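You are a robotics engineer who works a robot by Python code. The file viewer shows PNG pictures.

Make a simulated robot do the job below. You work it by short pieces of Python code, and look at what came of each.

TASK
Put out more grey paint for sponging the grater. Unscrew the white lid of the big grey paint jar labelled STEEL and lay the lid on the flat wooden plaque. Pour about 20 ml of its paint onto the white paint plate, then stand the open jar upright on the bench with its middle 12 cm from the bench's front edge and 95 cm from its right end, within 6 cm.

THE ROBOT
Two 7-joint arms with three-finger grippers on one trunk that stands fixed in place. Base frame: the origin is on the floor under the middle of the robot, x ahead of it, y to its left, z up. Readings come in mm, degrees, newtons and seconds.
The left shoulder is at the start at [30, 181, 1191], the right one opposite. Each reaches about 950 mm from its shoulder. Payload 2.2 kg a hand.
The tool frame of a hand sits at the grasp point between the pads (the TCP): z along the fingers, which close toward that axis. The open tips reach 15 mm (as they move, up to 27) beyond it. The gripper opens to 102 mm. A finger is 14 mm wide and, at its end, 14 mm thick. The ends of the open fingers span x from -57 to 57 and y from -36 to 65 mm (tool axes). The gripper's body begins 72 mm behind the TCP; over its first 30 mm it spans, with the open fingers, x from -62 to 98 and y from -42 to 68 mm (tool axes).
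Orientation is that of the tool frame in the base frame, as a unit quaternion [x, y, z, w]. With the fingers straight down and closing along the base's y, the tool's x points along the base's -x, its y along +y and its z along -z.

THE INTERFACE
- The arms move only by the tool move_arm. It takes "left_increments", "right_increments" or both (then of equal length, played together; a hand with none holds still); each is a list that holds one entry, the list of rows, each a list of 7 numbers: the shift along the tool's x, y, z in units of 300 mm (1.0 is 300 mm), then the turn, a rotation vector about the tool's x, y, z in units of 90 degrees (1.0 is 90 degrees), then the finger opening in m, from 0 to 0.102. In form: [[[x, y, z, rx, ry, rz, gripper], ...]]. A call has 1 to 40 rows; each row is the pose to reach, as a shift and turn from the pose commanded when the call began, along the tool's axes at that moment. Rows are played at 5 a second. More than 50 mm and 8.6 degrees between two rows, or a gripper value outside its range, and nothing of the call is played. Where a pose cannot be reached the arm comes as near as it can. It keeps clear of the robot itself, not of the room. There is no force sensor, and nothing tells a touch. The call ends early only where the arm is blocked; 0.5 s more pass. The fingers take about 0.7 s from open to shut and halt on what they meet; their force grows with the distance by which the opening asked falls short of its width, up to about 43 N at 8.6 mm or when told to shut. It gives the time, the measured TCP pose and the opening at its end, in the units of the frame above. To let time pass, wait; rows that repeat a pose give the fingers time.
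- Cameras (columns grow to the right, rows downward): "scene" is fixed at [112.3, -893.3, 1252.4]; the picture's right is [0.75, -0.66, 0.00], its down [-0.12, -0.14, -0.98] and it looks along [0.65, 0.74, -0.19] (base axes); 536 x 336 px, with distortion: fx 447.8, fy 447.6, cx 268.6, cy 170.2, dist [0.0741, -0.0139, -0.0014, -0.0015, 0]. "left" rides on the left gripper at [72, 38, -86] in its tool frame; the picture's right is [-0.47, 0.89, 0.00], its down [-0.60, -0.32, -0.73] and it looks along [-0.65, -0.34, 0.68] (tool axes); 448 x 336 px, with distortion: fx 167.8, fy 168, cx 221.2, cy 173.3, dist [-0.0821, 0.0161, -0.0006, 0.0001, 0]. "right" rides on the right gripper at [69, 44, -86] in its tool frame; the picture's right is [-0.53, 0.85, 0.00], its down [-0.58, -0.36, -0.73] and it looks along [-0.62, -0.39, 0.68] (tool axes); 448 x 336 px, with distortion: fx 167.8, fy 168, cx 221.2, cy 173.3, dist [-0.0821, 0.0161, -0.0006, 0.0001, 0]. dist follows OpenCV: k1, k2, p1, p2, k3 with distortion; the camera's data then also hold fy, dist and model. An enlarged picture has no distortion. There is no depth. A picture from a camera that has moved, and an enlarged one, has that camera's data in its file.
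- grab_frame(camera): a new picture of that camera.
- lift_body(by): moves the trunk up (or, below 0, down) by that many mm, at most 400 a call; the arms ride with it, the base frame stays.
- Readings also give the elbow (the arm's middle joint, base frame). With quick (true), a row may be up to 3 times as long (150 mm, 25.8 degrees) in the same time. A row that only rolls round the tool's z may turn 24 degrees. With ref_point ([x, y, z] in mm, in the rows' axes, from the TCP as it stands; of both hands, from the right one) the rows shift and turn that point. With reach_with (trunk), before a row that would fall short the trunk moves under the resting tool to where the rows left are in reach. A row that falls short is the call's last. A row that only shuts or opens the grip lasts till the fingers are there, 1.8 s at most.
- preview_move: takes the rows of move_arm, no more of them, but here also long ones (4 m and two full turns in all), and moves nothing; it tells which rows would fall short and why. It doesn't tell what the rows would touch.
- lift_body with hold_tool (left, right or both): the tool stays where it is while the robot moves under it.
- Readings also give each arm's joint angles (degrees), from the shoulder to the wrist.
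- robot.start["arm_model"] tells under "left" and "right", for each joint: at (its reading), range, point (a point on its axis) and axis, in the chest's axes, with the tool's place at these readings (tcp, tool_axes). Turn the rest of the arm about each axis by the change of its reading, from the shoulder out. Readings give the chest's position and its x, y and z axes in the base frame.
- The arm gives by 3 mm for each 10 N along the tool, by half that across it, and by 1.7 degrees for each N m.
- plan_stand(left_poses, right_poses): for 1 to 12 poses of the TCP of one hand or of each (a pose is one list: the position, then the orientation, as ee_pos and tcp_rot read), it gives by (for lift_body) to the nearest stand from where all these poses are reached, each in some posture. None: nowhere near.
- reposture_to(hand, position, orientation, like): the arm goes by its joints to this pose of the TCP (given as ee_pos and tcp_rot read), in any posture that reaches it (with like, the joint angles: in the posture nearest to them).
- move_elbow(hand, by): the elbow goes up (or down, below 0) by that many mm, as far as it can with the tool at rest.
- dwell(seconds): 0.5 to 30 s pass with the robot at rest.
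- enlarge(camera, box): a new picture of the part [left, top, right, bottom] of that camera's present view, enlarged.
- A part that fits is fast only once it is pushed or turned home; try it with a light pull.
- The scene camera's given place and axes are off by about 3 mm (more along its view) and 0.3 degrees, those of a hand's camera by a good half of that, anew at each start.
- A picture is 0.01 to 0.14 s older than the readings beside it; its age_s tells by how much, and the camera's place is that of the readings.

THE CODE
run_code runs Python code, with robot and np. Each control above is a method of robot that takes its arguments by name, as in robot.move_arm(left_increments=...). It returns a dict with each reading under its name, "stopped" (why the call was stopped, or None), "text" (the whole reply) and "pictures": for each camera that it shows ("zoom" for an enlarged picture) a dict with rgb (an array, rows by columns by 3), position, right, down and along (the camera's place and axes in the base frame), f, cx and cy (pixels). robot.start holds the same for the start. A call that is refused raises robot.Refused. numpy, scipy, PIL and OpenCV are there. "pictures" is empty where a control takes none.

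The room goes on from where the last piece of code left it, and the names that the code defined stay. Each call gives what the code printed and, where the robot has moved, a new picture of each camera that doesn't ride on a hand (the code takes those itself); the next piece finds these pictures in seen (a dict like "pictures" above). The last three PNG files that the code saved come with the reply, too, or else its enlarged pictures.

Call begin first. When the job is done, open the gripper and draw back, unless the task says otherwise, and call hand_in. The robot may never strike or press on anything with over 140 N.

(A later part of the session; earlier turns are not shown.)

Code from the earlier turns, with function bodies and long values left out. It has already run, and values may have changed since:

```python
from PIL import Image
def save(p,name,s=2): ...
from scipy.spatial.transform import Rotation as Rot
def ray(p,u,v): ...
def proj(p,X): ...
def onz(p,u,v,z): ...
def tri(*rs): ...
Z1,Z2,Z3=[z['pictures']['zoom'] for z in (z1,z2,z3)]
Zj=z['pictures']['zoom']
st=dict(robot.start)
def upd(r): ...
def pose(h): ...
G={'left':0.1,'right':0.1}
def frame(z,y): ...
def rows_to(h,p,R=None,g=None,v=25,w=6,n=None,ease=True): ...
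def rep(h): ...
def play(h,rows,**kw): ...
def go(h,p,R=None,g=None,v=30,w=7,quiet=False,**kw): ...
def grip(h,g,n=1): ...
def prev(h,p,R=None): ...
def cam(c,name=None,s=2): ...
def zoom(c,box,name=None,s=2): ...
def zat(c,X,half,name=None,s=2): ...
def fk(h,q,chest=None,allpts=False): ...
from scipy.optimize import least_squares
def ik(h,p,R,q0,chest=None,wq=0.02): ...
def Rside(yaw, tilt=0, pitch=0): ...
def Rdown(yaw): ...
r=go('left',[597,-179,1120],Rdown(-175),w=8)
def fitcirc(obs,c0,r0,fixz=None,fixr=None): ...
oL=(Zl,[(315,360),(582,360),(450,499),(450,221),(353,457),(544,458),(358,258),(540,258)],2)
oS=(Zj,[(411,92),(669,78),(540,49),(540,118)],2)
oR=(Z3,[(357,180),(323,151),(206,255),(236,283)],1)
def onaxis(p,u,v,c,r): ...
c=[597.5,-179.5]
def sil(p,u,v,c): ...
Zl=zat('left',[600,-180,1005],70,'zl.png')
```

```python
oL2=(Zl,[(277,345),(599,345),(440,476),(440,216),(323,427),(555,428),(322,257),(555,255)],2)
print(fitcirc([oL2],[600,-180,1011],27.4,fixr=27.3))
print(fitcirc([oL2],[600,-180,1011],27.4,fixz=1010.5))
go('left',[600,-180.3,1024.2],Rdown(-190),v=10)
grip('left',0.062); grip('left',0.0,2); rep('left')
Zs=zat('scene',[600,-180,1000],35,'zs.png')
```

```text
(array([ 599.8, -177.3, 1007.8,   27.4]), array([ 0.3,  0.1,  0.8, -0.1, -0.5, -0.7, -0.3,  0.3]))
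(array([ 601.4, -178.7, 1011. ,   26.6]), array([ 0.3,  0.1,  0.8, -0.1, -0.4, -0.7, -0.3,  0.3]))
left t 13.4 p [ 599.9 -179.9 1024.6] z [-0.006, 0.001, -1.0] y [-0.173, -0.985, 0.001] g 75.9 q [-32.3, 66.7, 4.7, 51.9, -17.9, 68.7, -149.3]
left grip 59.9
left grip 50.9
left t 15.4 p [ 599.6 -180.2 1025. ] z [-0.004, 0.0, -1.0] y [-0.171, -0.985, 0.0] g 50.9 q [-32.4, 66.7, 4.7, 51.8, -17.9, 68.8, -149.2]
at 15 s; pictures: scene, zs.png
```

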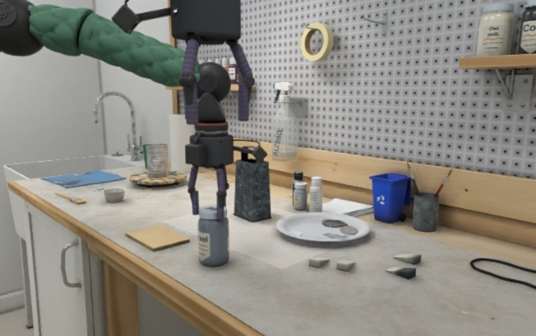

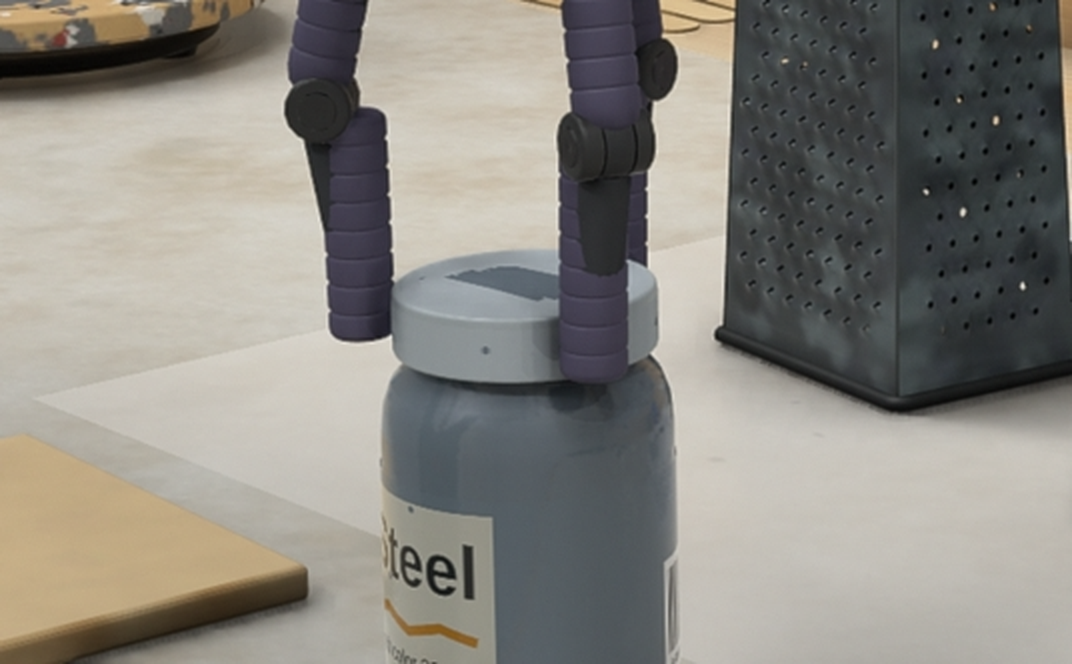

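```python
r=prev('right',[440,-330,1080],Rside(20))
print(r.keys())
```

```text
every row is in reach
dict_keys(['stopped', 'text', 'every row is in reach', 'pictures'])
at 15 s; pictures: scene
```

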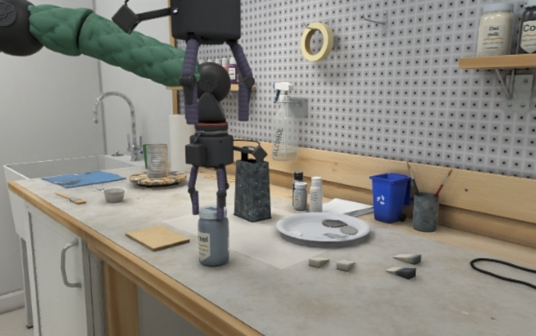

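```python
r=go('right',[440,-330,1080],Rside(20),g=0.102,w=6); print(r['text'])
Rb=cam('right','r.png')
```

```text
right t 22.7 p [ 439.7 -331.1 1080.7] z [0.94, 0.341, -0.006] y [-0.006, -0.003, -1.0] g 99.4 q [52.2, -27.4, 81.2, 92.1, -77.9, -73.6, -75.7]
t: 22.7
left_ee_pos: [599.5, -180.0, 1025.0]
left_tcp_rot: [0.996, -0.086, -0.002, 0.0]
left_grip_width: 50.9
left_joint angles: [-32.4, 66.7, 4.6, 51.6, -17.8, 69.2, -149.3]
left_elbow: [334.1, 33.1, 1344.5]
right_ee_pos: [439.7, -331.1, 1080.7]
right_tcp_rot: [0.581, -0.407, 0.405, -0.577]
right_grip_width: 99.4
right_joint angles: [52.2, -27.4, 81.2, 92.1, -77.9, -73.6, -75.7]
right_elbow: [83.1, -331.3, 1392.8]
right joints allow a turn about the tool's z of: [270.0, -100.0]
trunk travel left (down, up): [-275.0, 265.0]
chest position: [3.4, -2.7, 1184.7]
chest axes: [[1.0, 0.0, -0.0027], [0.0, 1.0, 0.0019], [0.0027, -0.0019, 1.0]]
at 23 s; pictures: scene, r.png
```

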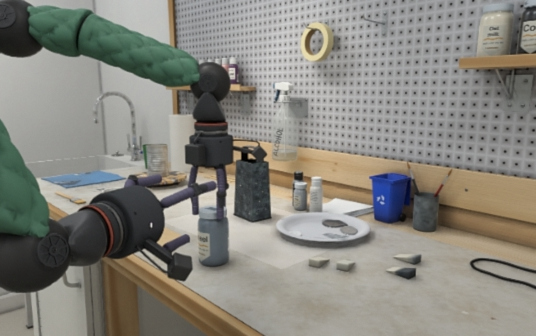

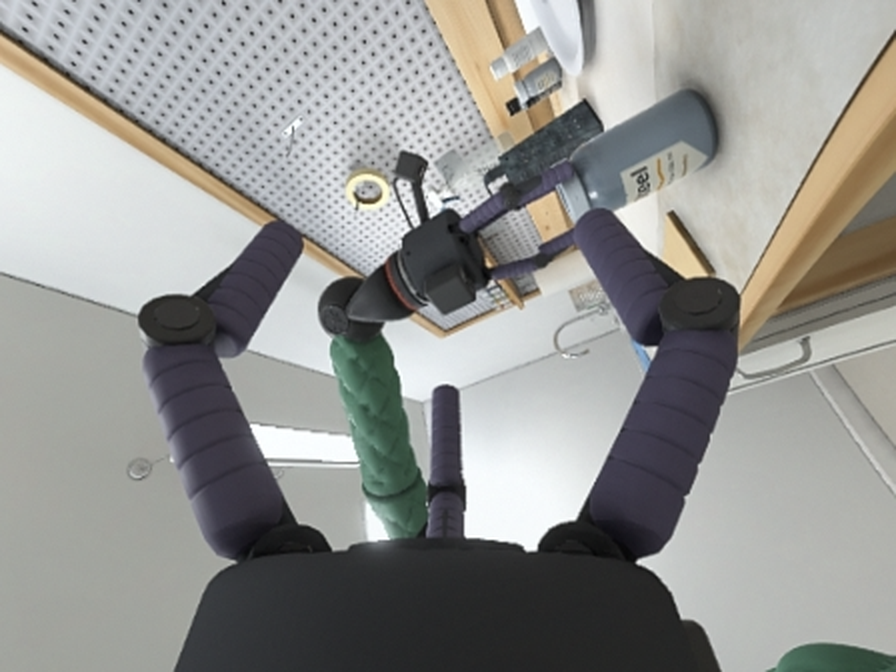

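```python
go('left',[600,-180,1040],Rdown(-190),v=6)
Zs=zat('scene',[600,-180,975],45,'zs.png')
Zr=zat('right',[600,-180,975],55,'zr.png')
```

```text
left t 24.2 p [ 599.4 -179.7 1039.3] z [-0.002, -0.002, -1.0] y [-0.177, -0.984, 0.002] g 53.0 q [-32.7, 65.9, 4.1, 51.5, -17.6, 70.3, -149.8]
at 25 s; pictures: scene, zs.png, zr.png
```

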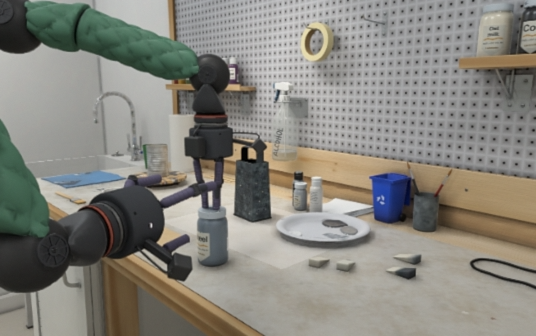

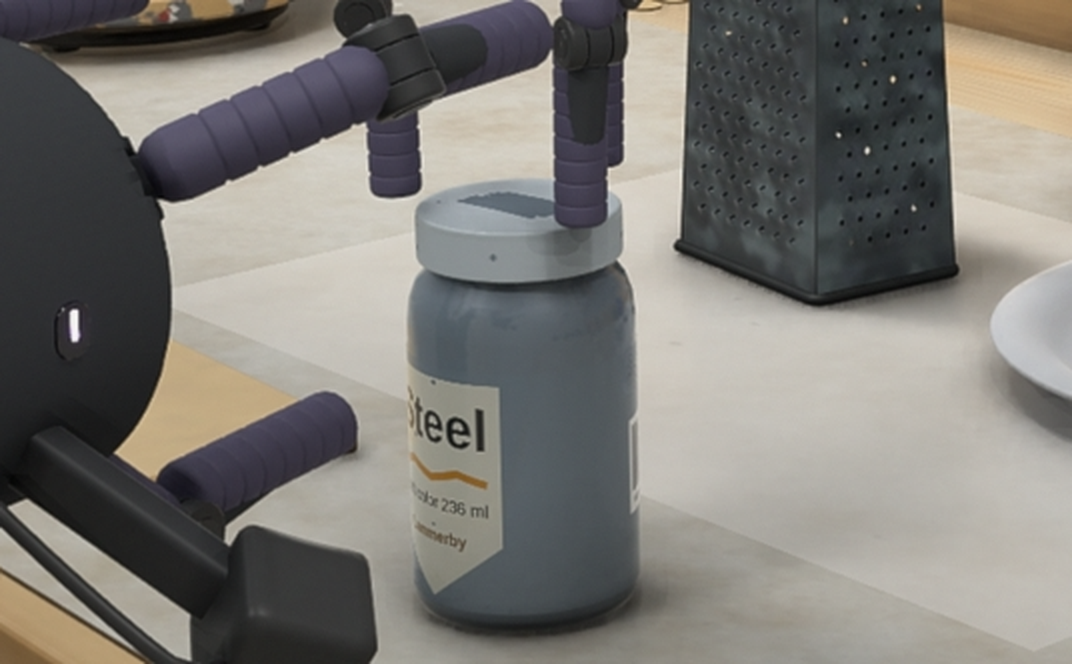

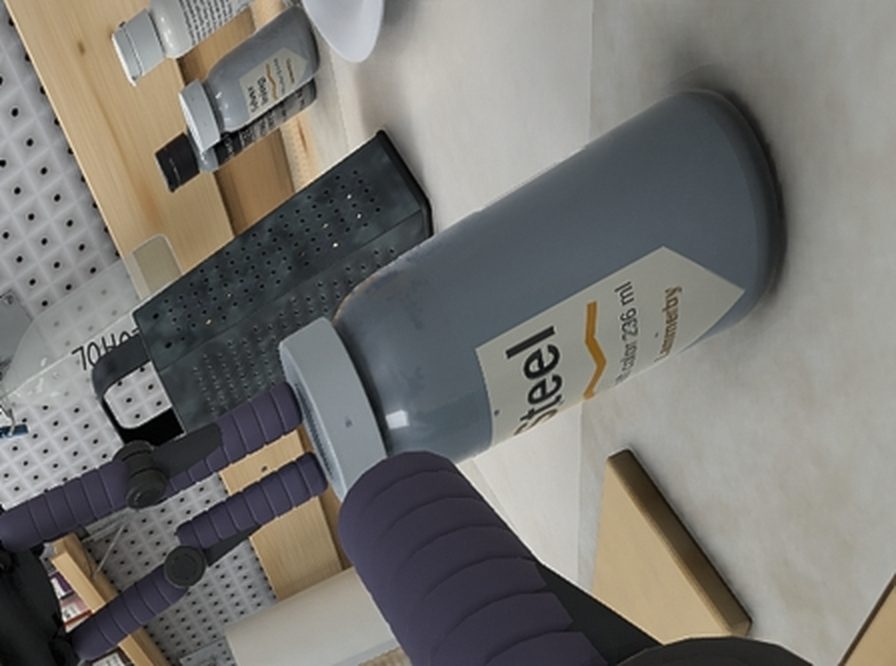

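```python
print(G)
r=upd(robot.dwell(seconds=1.0)); print(r['text'])
Zl=zat('left',[600,-180,1005],70,'zl.png')
Zs=zat('scene',[600,-180,1000],35,'zs.png')
```

```text
{'left': 0.0, 'right': 0.102}
t: 25.9
left_ee_pos: [599.0, -179.7, 1039.4]
left_tcp_rot: [0.996, -0.09, -0.001, 0.002]
left_grip_width: 0.1
left_joint angles: [-32.8, 65.9, 4.1, 51.6, -17.6, 70.3, -149.9]
left_elbow: [332.5, 37.0, 1353.0]
right_ee_pos: [439.5, -330.9, 1080.6]
right_tcp_rot: [0.581, -0.407, 0.405, -0.577]
right_grip_width: 99.4
right_joint angles: [52.2, -27.3, 81.2, 92.1, -77.9, -73.6, -75.7]
right_elbow: [83.1, -331.3, 1392.8]
trunk travel left (down, up): [-275.0, 265.0]
chest position: [3.5, -2.6, 1184.7]
chest axes: [[1.0, 0.0, -0.0027], [0.0, 1.0, 0.0018], [0.0027, -0.0018, 1.0]]
at 26 s; pictures: scene, zl.png, zs.png
```

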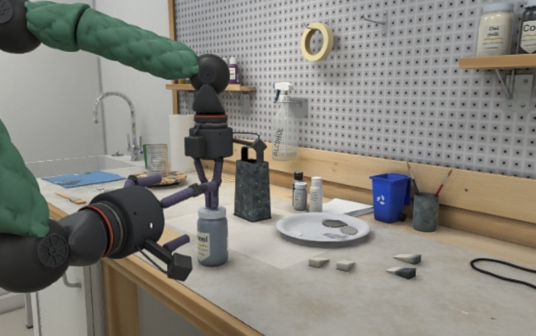

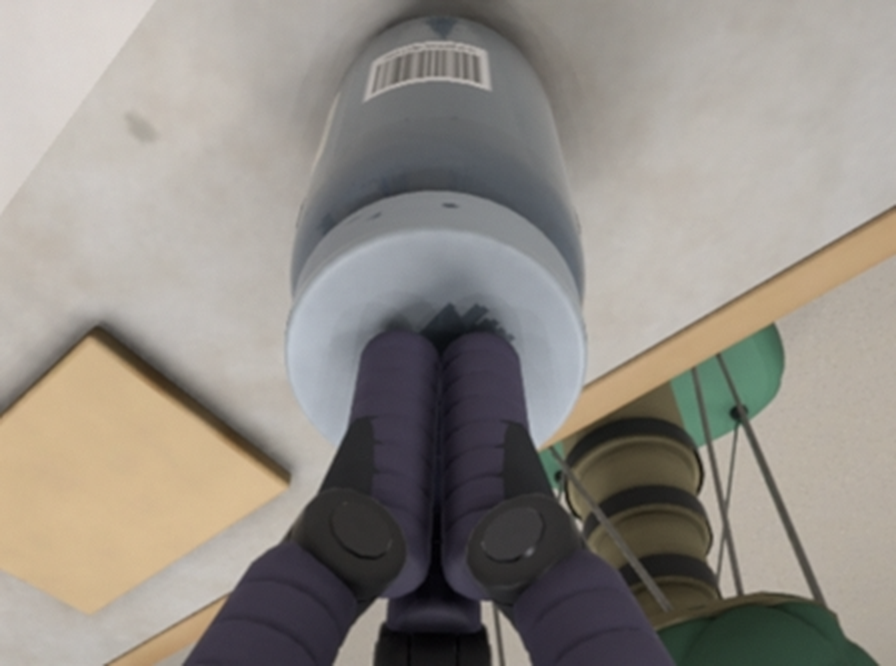

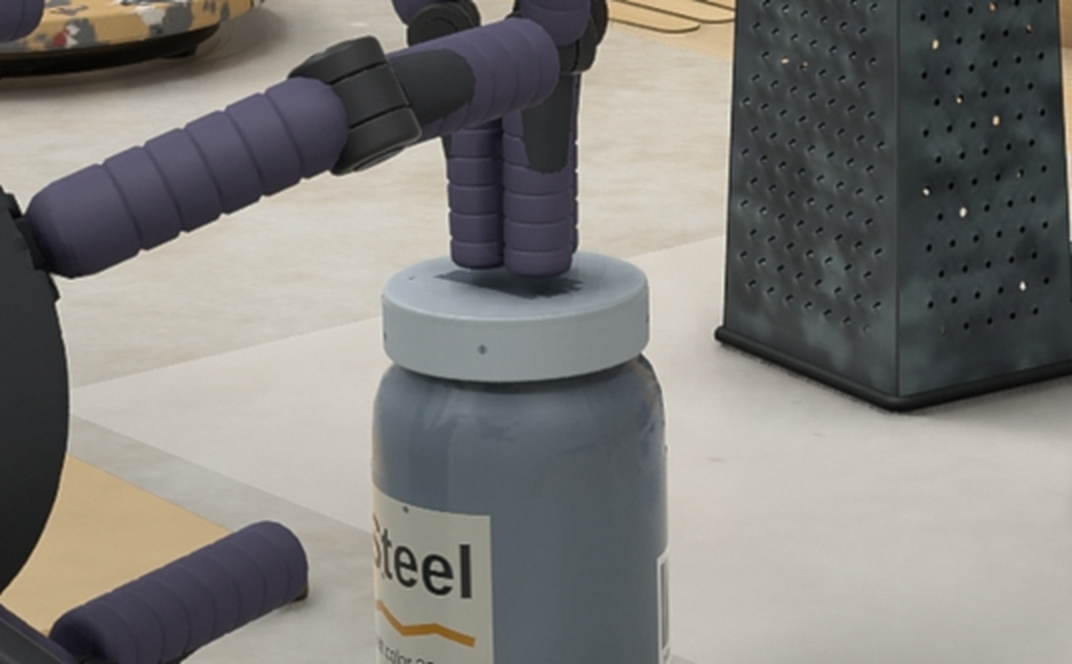

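```python
go('left',[600,-180,1046],Rdown(-190),v=8)
grip('left',0.078,2)
Zl=zat('left',[600,-180,1005],70,'zl.png')
Zs=zat('scene',[600,-180,1000],35,'zs.png')
```

```text
left t 26.7 p [ 602.2 -180.  1046.1] z [0.003, 0.006, -1.0] y [-0.169, -0.986, -0.006] g 0.1 q [-33.0, 66.1, 3.7, 50.8, -18.0, 71.3, -149.3]
left grip 76.1
at 28 s; pictures: scene, zl.png, zs.png
```

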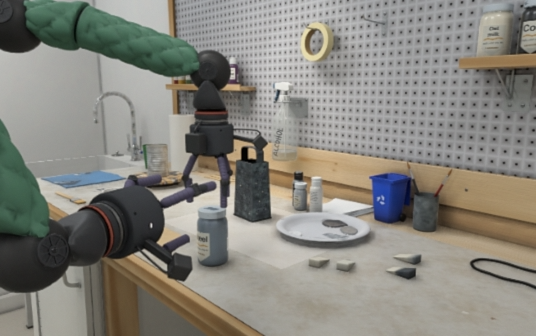

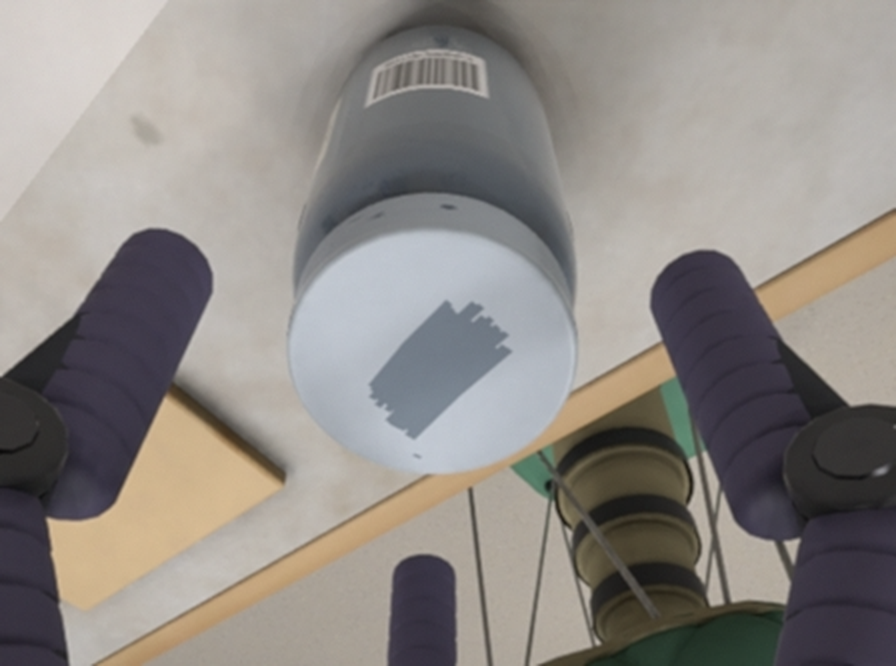

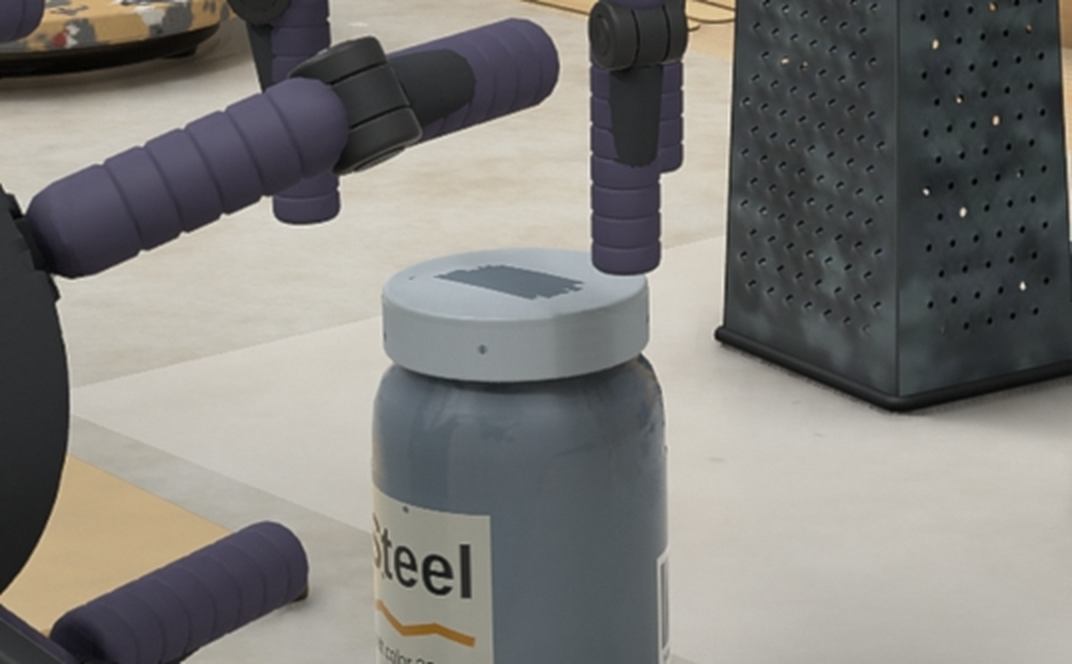

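```python
go('left',[598.6,-179,1022],Rdown(-190),v=10)
go('left',[598.6,-179,1022],Rdown(-190),v=10)
grip('left',0.062); grip('left',0.0,2); rep('left')
for i in range(3): grip('left',0.0); print(st['t'])
grip('right',0.102,3); print('after right call',st['t'],st['left_grip_width'])
for i in range(4): grip('left',0.0); print(st['t'])
Zs=zat('scene',[600,-180,1000],35,'zs.png')
```

```text
left t 29.9 p [ 599.2 -179.1 1021.8] z [-0.004, -0.004, -1.0] y [-0.171, -0.985, 0.004] g 76.1 q [-32.4, 66.2, 5.2, 52.3, -18.0, 68.3, -149.0]
left t 30.5 p [ 598.9 -179.1 1022.2] z [-0.004, 0.0, -1.0] y [-0.179, -0.984, 0.0] g 76.1 q [-32.4, 66.2, 5.2, 52.3, -18.0, 68.4, -149.5]
left grip 60.1
left grip 50.5
left t 32.5 p [ 597.7 -179.1 1022.2] z [0.0, 0.004, -1.0] y [-0.177, -0.984, -0.004] g 50.5 q [-32.5, 65.9, 5.3, 52.6, -18.3, 68.2, -149.1]
left grip 50.5
32.8
left grip 50.5
33.1
left grip 50.5
33.4
right grip 99.4
after right call 34.1 50.5
left grip 50.5
34.4
left grip 50.5
34.7
left grip 50.5
35.0
left grip 50.5
35.3
at 35 s; pictures: scene, zs.png
```

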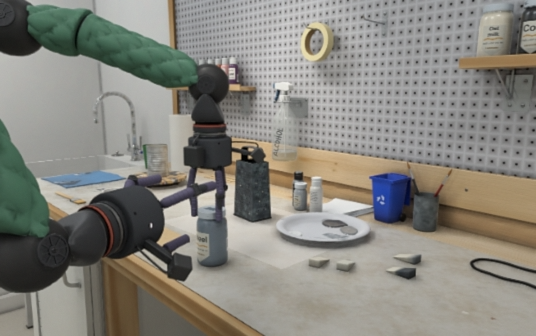

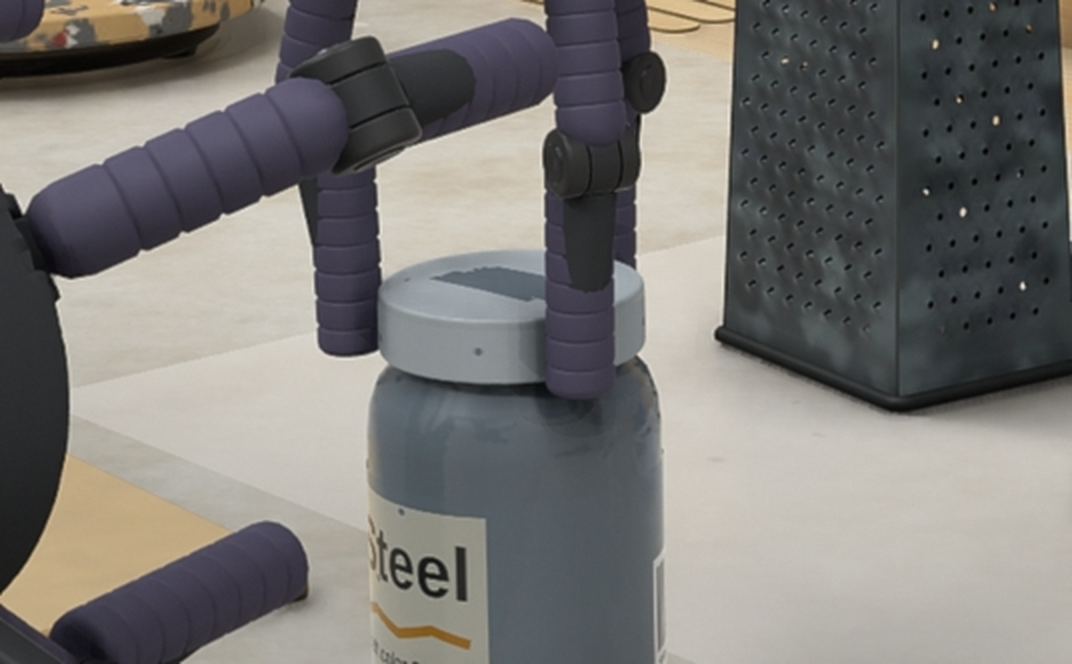

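```python
def inc(h,d=(0,0,0),rv=(0,0,0),n=1,g=None,hold=0,**kw):
    # d, rv in base axes, pure increments on the commanded pose
    p0,R0=pose(h); d=R0.inv().apply(np.array(d,float)); rv=R0.inv().apply(np.array(rv,float))
    g=G[h] if g is None else g
    rows=[[*(d*t/300),*(rv*t/90),g] for t in np.arange(1,n+1)/n]; rows+=[rows[-1]]*hold
    return play(h,rows,**kw)
ims=[]
box=[190,195,235,275]
ims.append(zoom('scene',box)['rgb'])
for i in range(2):
    inc('left',[0,0,3],n=2); rep('left'); ims.append(zoom('scene',box)['rgb'])
upd(robot.dwell(seconds=2)); rep('left'); ims.append(zoom('scene',box)['rgb'])
w=ims[0].shape[1]
Image.fromarray(np.hstack([i[:,w//2-100:w//2+100] for i in ims])).resize((1600,2*ims[0].shape[0]),Image.LANCZOS).save('seq.png')
```

```text
left t 36.2 p [ 597.8 -177.8 1025.3] z [0.001, 0.006, -1.0] y [-0.179, -0.984, -0.006] g 50.5 q [-32.6, 65.9, 5.2, 52.4, -18.3, 68.6, -149.2]
left t 37.0 p [ 597.5 -178.3 1026.8] z [0.001, 0.006, -1.0] y [-0.179, -0.984, -0.006] g 50.5 q [-32.7, 65.9, 5.1, 52.3, -18.2, 68.9, -149.2]
left t 39.0 p [ 597.7 -178.5 1026.6] z [0.001, 0.006, -1.0] y [-0.179, -0.984, -0.006] g 50.5 q [-32.7, 65.9, 5.1, 52.2, -18.2, 68.9, -149.2]
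at 39 s; pictures: scene, seq.png
```

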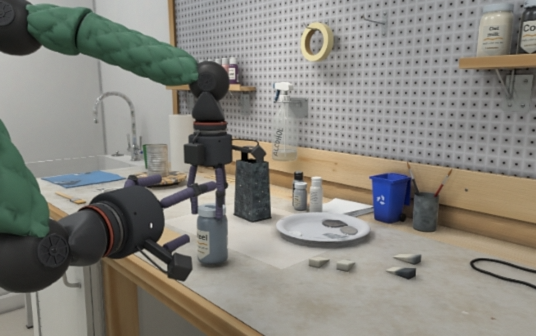

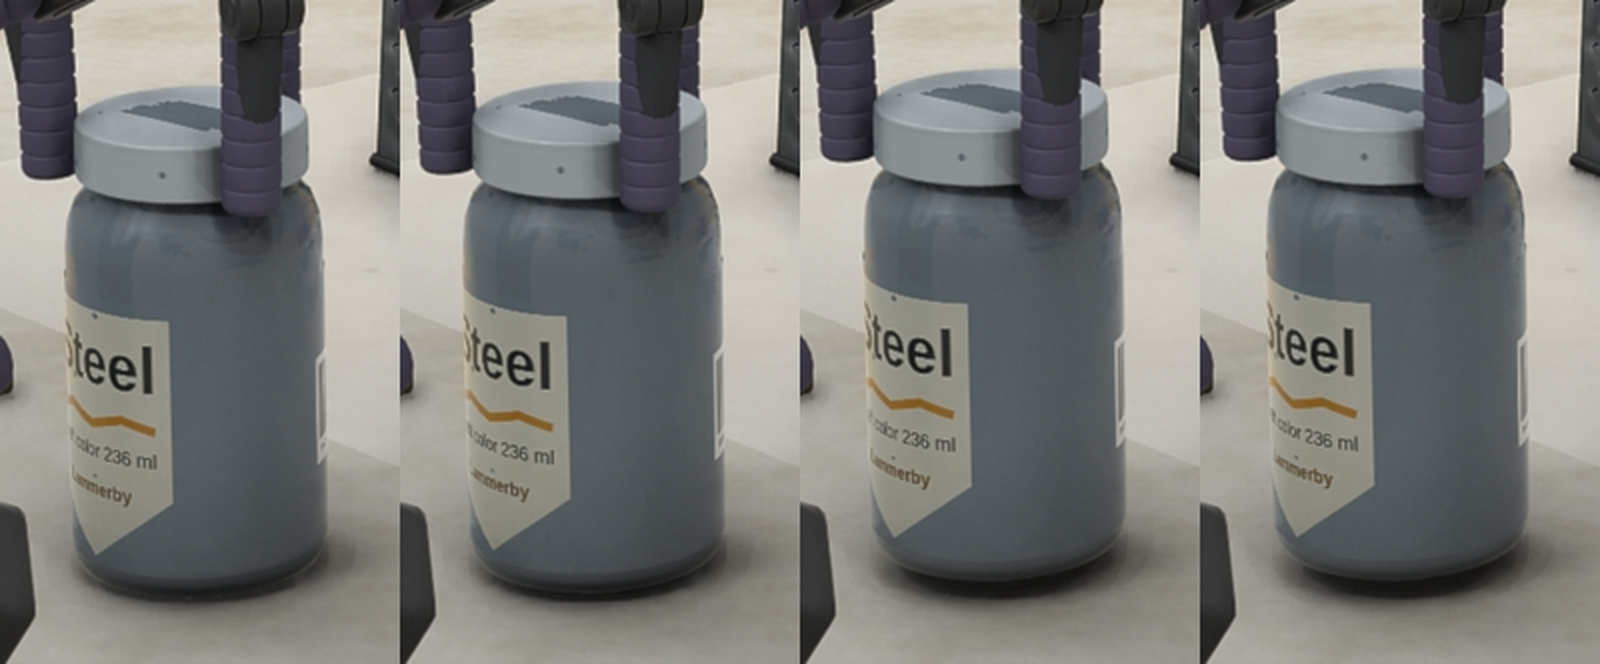

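```python
def strip(ims,name='seq.png',hw=100):
    w=ims[0].shape[1]
    a=np.hstack([i[:,w//2-hw:w//2+hw] for i in ims]); Image.fromarray(a).resize((a.shape[1]*2,a.shape[0]*2),Image.LANCZOS).save(name)
ims=[]
upd(robot.dwell(seconds=6)); rep('left'); ims.append(zoom('scene',box)['rgb'])
hd=np.array([np.cos(np.radians(20)),np.sin(np.radians(20)),0])
J=np.array([598,-179,0.])
r=go('right',J-hd*150+[0,0,1030],Rside(20),v=15); rep('left'); ims.append(zoom('scene',box)['rgb'])
go('left',[598,-179,1029],Rdown(-190),v=6); ims.append(zoom('scene',box)['rgb'])
upd(robot.dwell(seconds=1)); rep('left'); ims.append(zoom('scene',box)['rgb'])
strip(ims)
```

```text
left t 45.0 p [ 597.7 -178.5 1026.6] z [0.001, 0.006, -1.0] y [-0.179, -0.984, -0.006] g 50.5 q [-32.7, 65.9, 5.1, 52.2, -18.2, 68.9, -149.2]
right t 47.9 p [ 457.7 -229.6 1029.5] z [0.94, 0.342, 0.004] y [0.005, -0.002, -1.0] g 99.4 q [39.6, -13.9, 82.9, 95.7, -60.9, -76.0, -96.0]
left t 47.9 p [ 597.3 -178.3 1026.4] z [0.002, -0.0, -1.0] y [-0.179, -0.984, -0.0] g 50.5 q [-32.5, 65.7, 5.6, 52.9, -18.4, 67.7, -149.0]
left t 48.5 p [ 598.  -178.9 1029.4] z [0.0, 0.002, -1.0] y [-0.171, -0.985, -0.002] g 50.5 q [-32.6, 66.2, 5.2, 52.2, -18.3, 68.4, -148.7]
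left t 49.5 p [ 598.5 -179.  1030.3] z [0.002, 0.002, -1.0] y [-0.169, -0.986, -0.002] g 50.5 q [-32.6, 66.1, 5.2, 52.2, -18.3, 68.4, -148.7]
at 49 s; pictures: scene, seq.png
```

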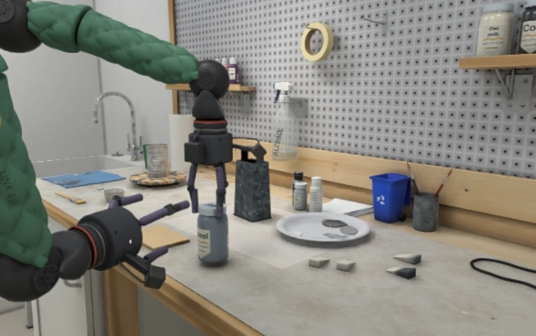

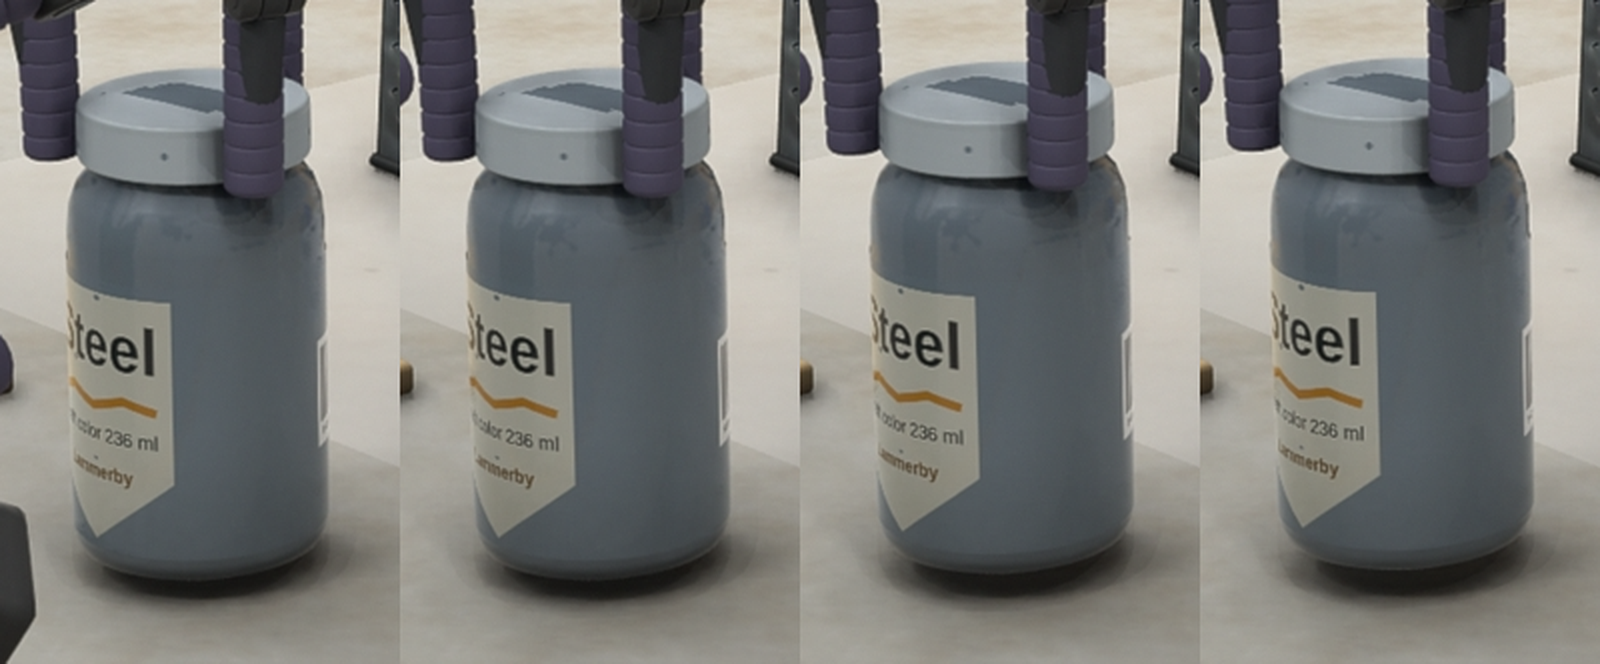

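```python
ims=[]
for z in (1036,1043,1050):
    go('left',[598,-179,z],Rdown(-190),v=4); ims.append(zoom('scene',[190,185,235,270])['rgb'])
    if abs(st['left_grip_width']-50.5)>0.8: print('grip changed'); break
strip(ims)
```

```text
left t 50.5 p [ 597.5 -179.6 1036.2] z [-0.006, 0.001, -1.0] y [-0.177, -0.984, 0.001] g 50.5 q [-32.6, 65.8, 4.9, 52.1, -17.8, 69.2, -149.5]
left t 51.6 p [ 598.4 -179.2 1041.5] z [0.002, -0.0, -1.0] y [-0.177, -0.984, -0.0] g 50.5 q [-32.8, 65.1, 4.9, 52.4, -17.8, 69.3, -149.4]
left t 52.6 p [ 597.7 -179.4 1051.6] z [0.002, -0.004, -1.0] y [-0.167, -0.986, 0.004] g 50.5 q [-33.0, 64.8, 4.5, 52.2, -17.6, 70.3, -149.0]
at 53 s; pictures: scene, seq.png
```

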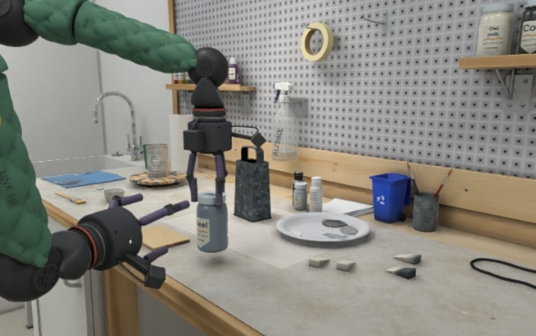

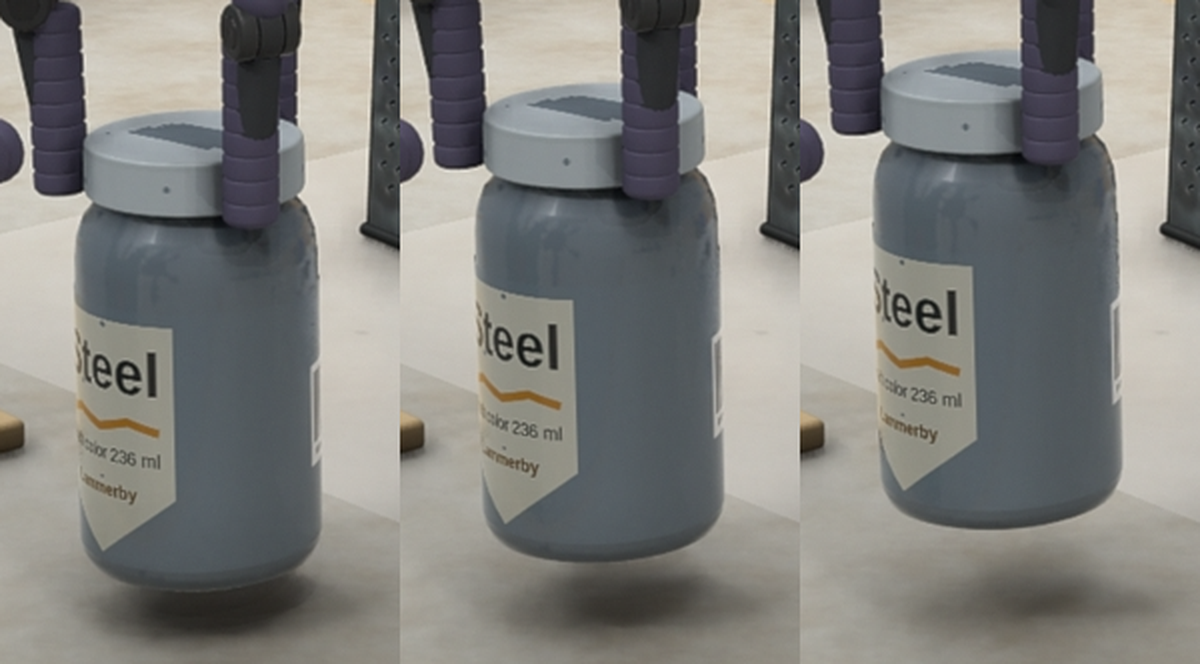

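```python
go('left',[598,-179,1097],Rdown(-190),v=8)
go('right',J-hd*80+[0,0,1010.5],Rside(20),v=20)
Zr=zat('right',[598,-179,1020],100,'zr.png')
Zs=zat('scene',[580,-185,1020],50,'zs.png')
```

```text
left t 54.8 p [ 596.6 -180.1 1096.9] z [0.002, 0.004, -1.0] y [-0.175, -0.985, -0.004] g 50.5 q [-34.2, 63.9, 2.3, 50.1, -17.3, 75.7, -149.9]
right t 56.5 p [ 521.6 -206.8 1010.9] z [0.94, 0.341, 0.001] y [-0.001, 0.004, -1.0] g 99.4 q [29.9, -3.9, 83.1, 83.8, -51.7, -72.5, -95.4]
at 57 s; pictures: scene, zr.png, zs.png
```

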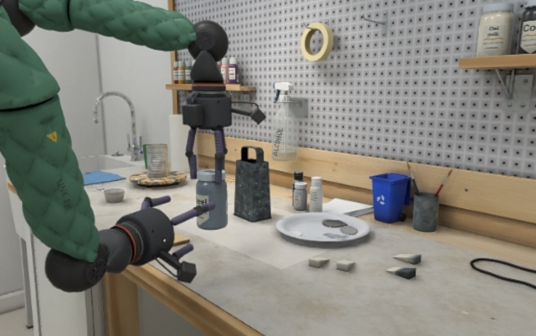

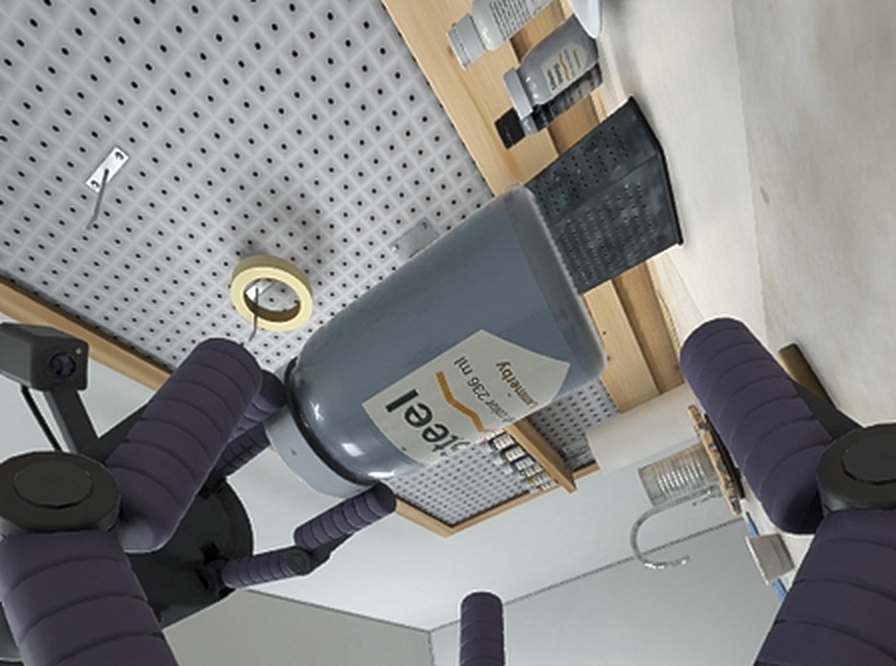

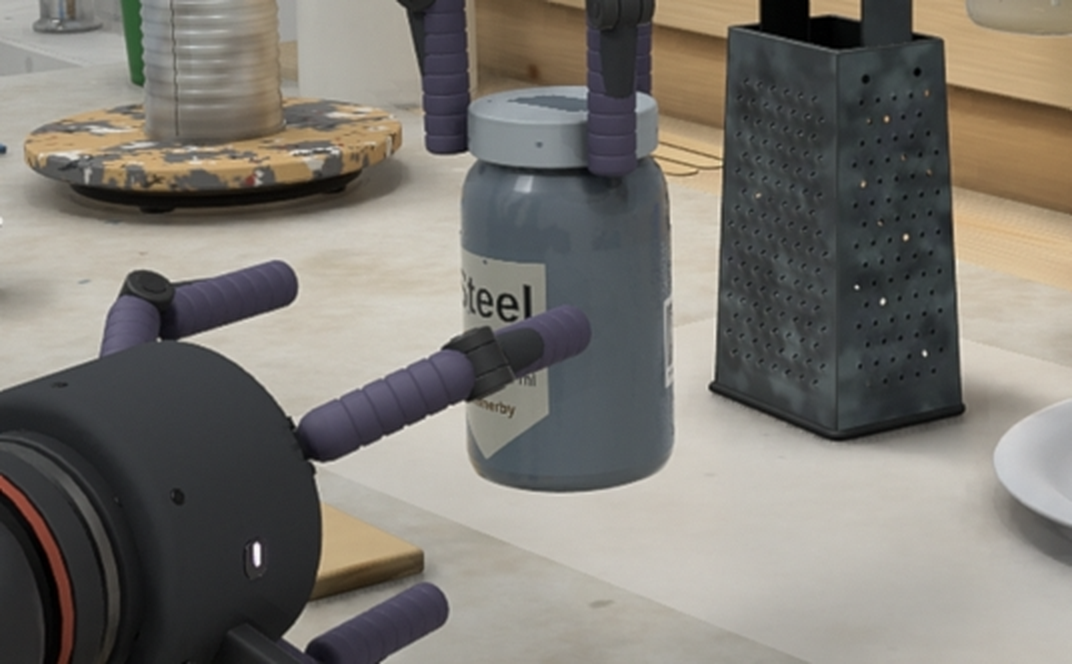

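```python
from PIL import ImageDraw
def circ(c,r,ax=(0,0,1),n=72):
    ax=np.array(ax,float);ax/=np.linalg.norm(ax);a=np.cross(ax,[1,0.1,0.05]);a/=np.linalg.norm(a);b=np.cross(ax,a)
    t=np.linspace(0,2*np.pi,n+1)[:,None]; return np.array(c)+r*(np.cos(t)*a+np.sin(t)*b)
def over(p,curves,name,s=2):
    im=Image.fromarray(p['rgb']); im=im.resize((im.width*s,im.height*s),Image.LANCZOS); d=ImageDraw.Draw(im)
    cols=['red','lime','yellow','cyan','magenta','orange']
    for i,c in enumerate(curves):
        uv=(proj(p,c)+0.5)*s-0.5
        for u,v in uv: d.ellipse([u-1,v-1,u+1,v+1],fill=cols[i%6])
    im.save(name)
go('right',J-hd*2+[0,0,1010.5],Rside(20),v=12); rep('left')
pl,Rl=pose('left'); az=-Rl.as_matrix()[:,2]; jb=pl-az*122; print('jar base',jb,'in right tool',pose('right')[1].inv().apply(jb-pose('right')[0]))
Zr=zat('right',[598,-179,1020],120)
over(Zr,[circ(jb,27,az),circ(jb+az*5,30.6,az),circ(jb+az*80,30.6,az),circ(jb+az*98,27.3,az),circ(jb+az*111,27.3,az)],'zr.png')
Zs=zat('scene',[590,-185,1020],45,'zs.png')
Zl=cam('left','l.png')
```

```text
right t 58.9 p [ 596.7 -179.  1010.4] z [0.939, 0.343, -0.003] y [-0.001, -0.004, -1.0] g 99.4 q [20.7, 5.7, 79.8, 72.5, -43.7, -66.9, -94.3]
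left t 58.9 p [ 596.7 -180.  1097. ] z [0.002, 0.004, -1.0] y [-0.175, -0.985, -0.004] g 50.5 q [-34.3, 63.8, 2.4, 50.2, -17.3, 75.7, -149.8]
jar base [ 596.99 -179.54  975.  ] in right tool [ 0.47 35.4   0.18]
at 59 s; pictures: scene, zr.png, zs.png, l.png
```

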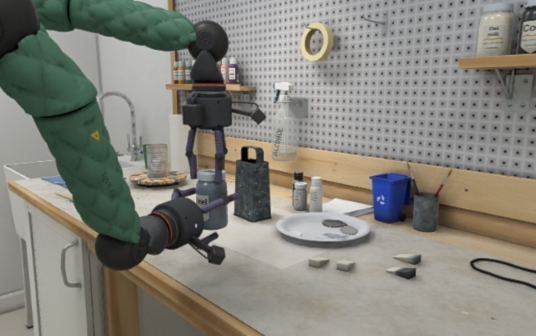

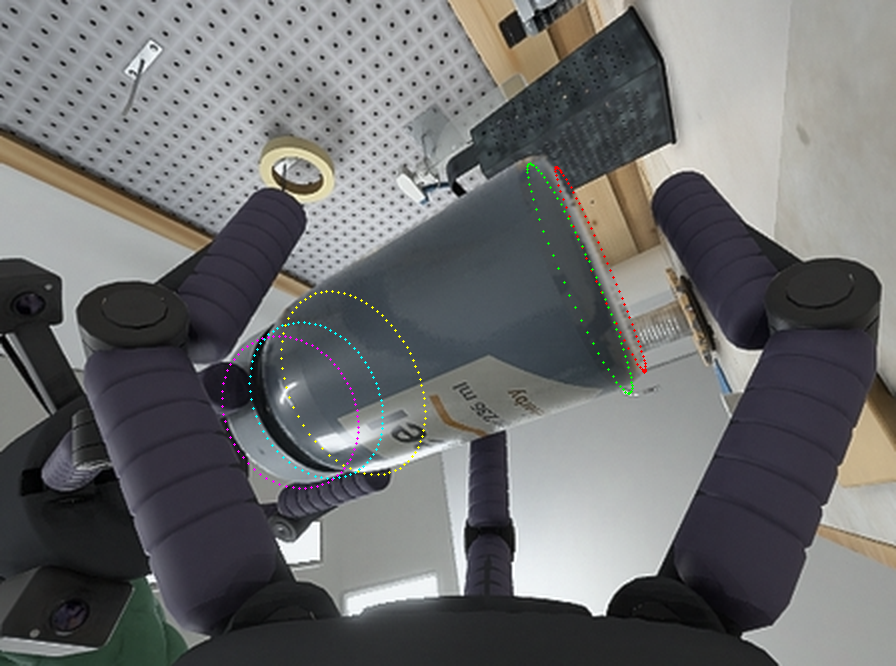

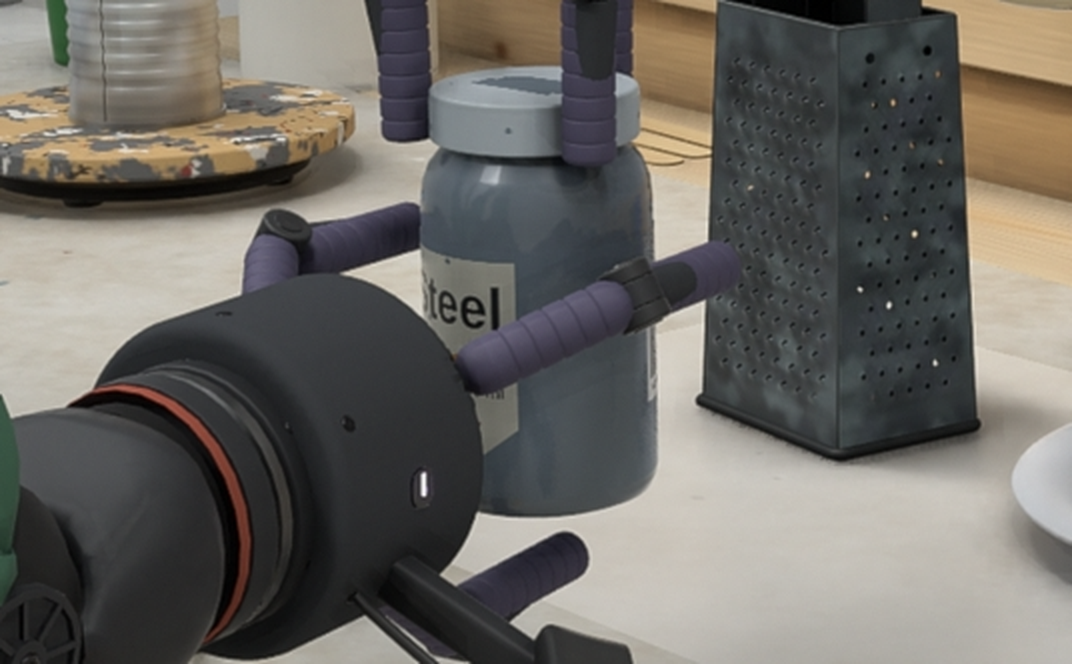

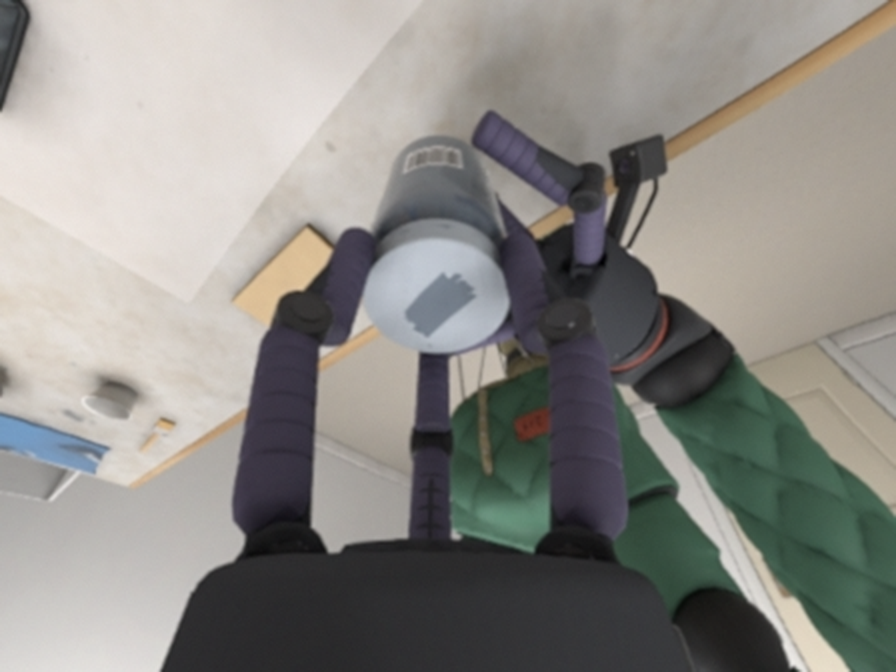

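```python
grip('right',0.084,2); grip('right',0.077,2); rep('left'); rep('right')
Zr=zat('right',[598,-179,1020],120,'zr0.png')
grip('right',0.070,2); grip('right',0.0,3); rep('left'); rep('right')
Zr=zat('right',[598,-179,1020],120,'zr.png')
Zs=zat('scene',[590,-185,1020],45,'zs.png')
```

```text
right grip 81.4
right grip 74.7
left t 60.9 p [ 596.7 -180.1 1096.9] z [0.002, 0.004, -1.0] y [-0.175, -0.985, -0.004] g 50.5 q [-34.3, 63.8, 2.4, 50.2, -17.3, 75.7, -149.8]
right t 60.9 p [ 596.9 -179.1 1010.5] z [0.938, 0.346, -0.003] y [-0.003, -0.002, -1.0] g 74.7 q [20.7, 5.7, 79.8, 72.6, -43.7, -66.8, -94.1]
right grip 68.1
right grip 67.4
left t 63.1 p [ 596.6 -179.8 1097.2] z [0.001, 0.008, -1.0] y [-0.175, -0.984, -0.008] g 50.5 q [-34.3, 63.9, 2.3, 50.1, -17.4, 76.0, -149.8]
right t 63.1 p [ 596.8 -179.2 1010.2] z [0.938, 0.346, -0.003] y [-0.003, -0.002, -1.0] g 67.4 q [20.7, 5.7, 79.8, 72.6, -43.7, -66.7, -94.0]
at 63 s; pictures: scene, zr0.png, zr.png, zs.png
```

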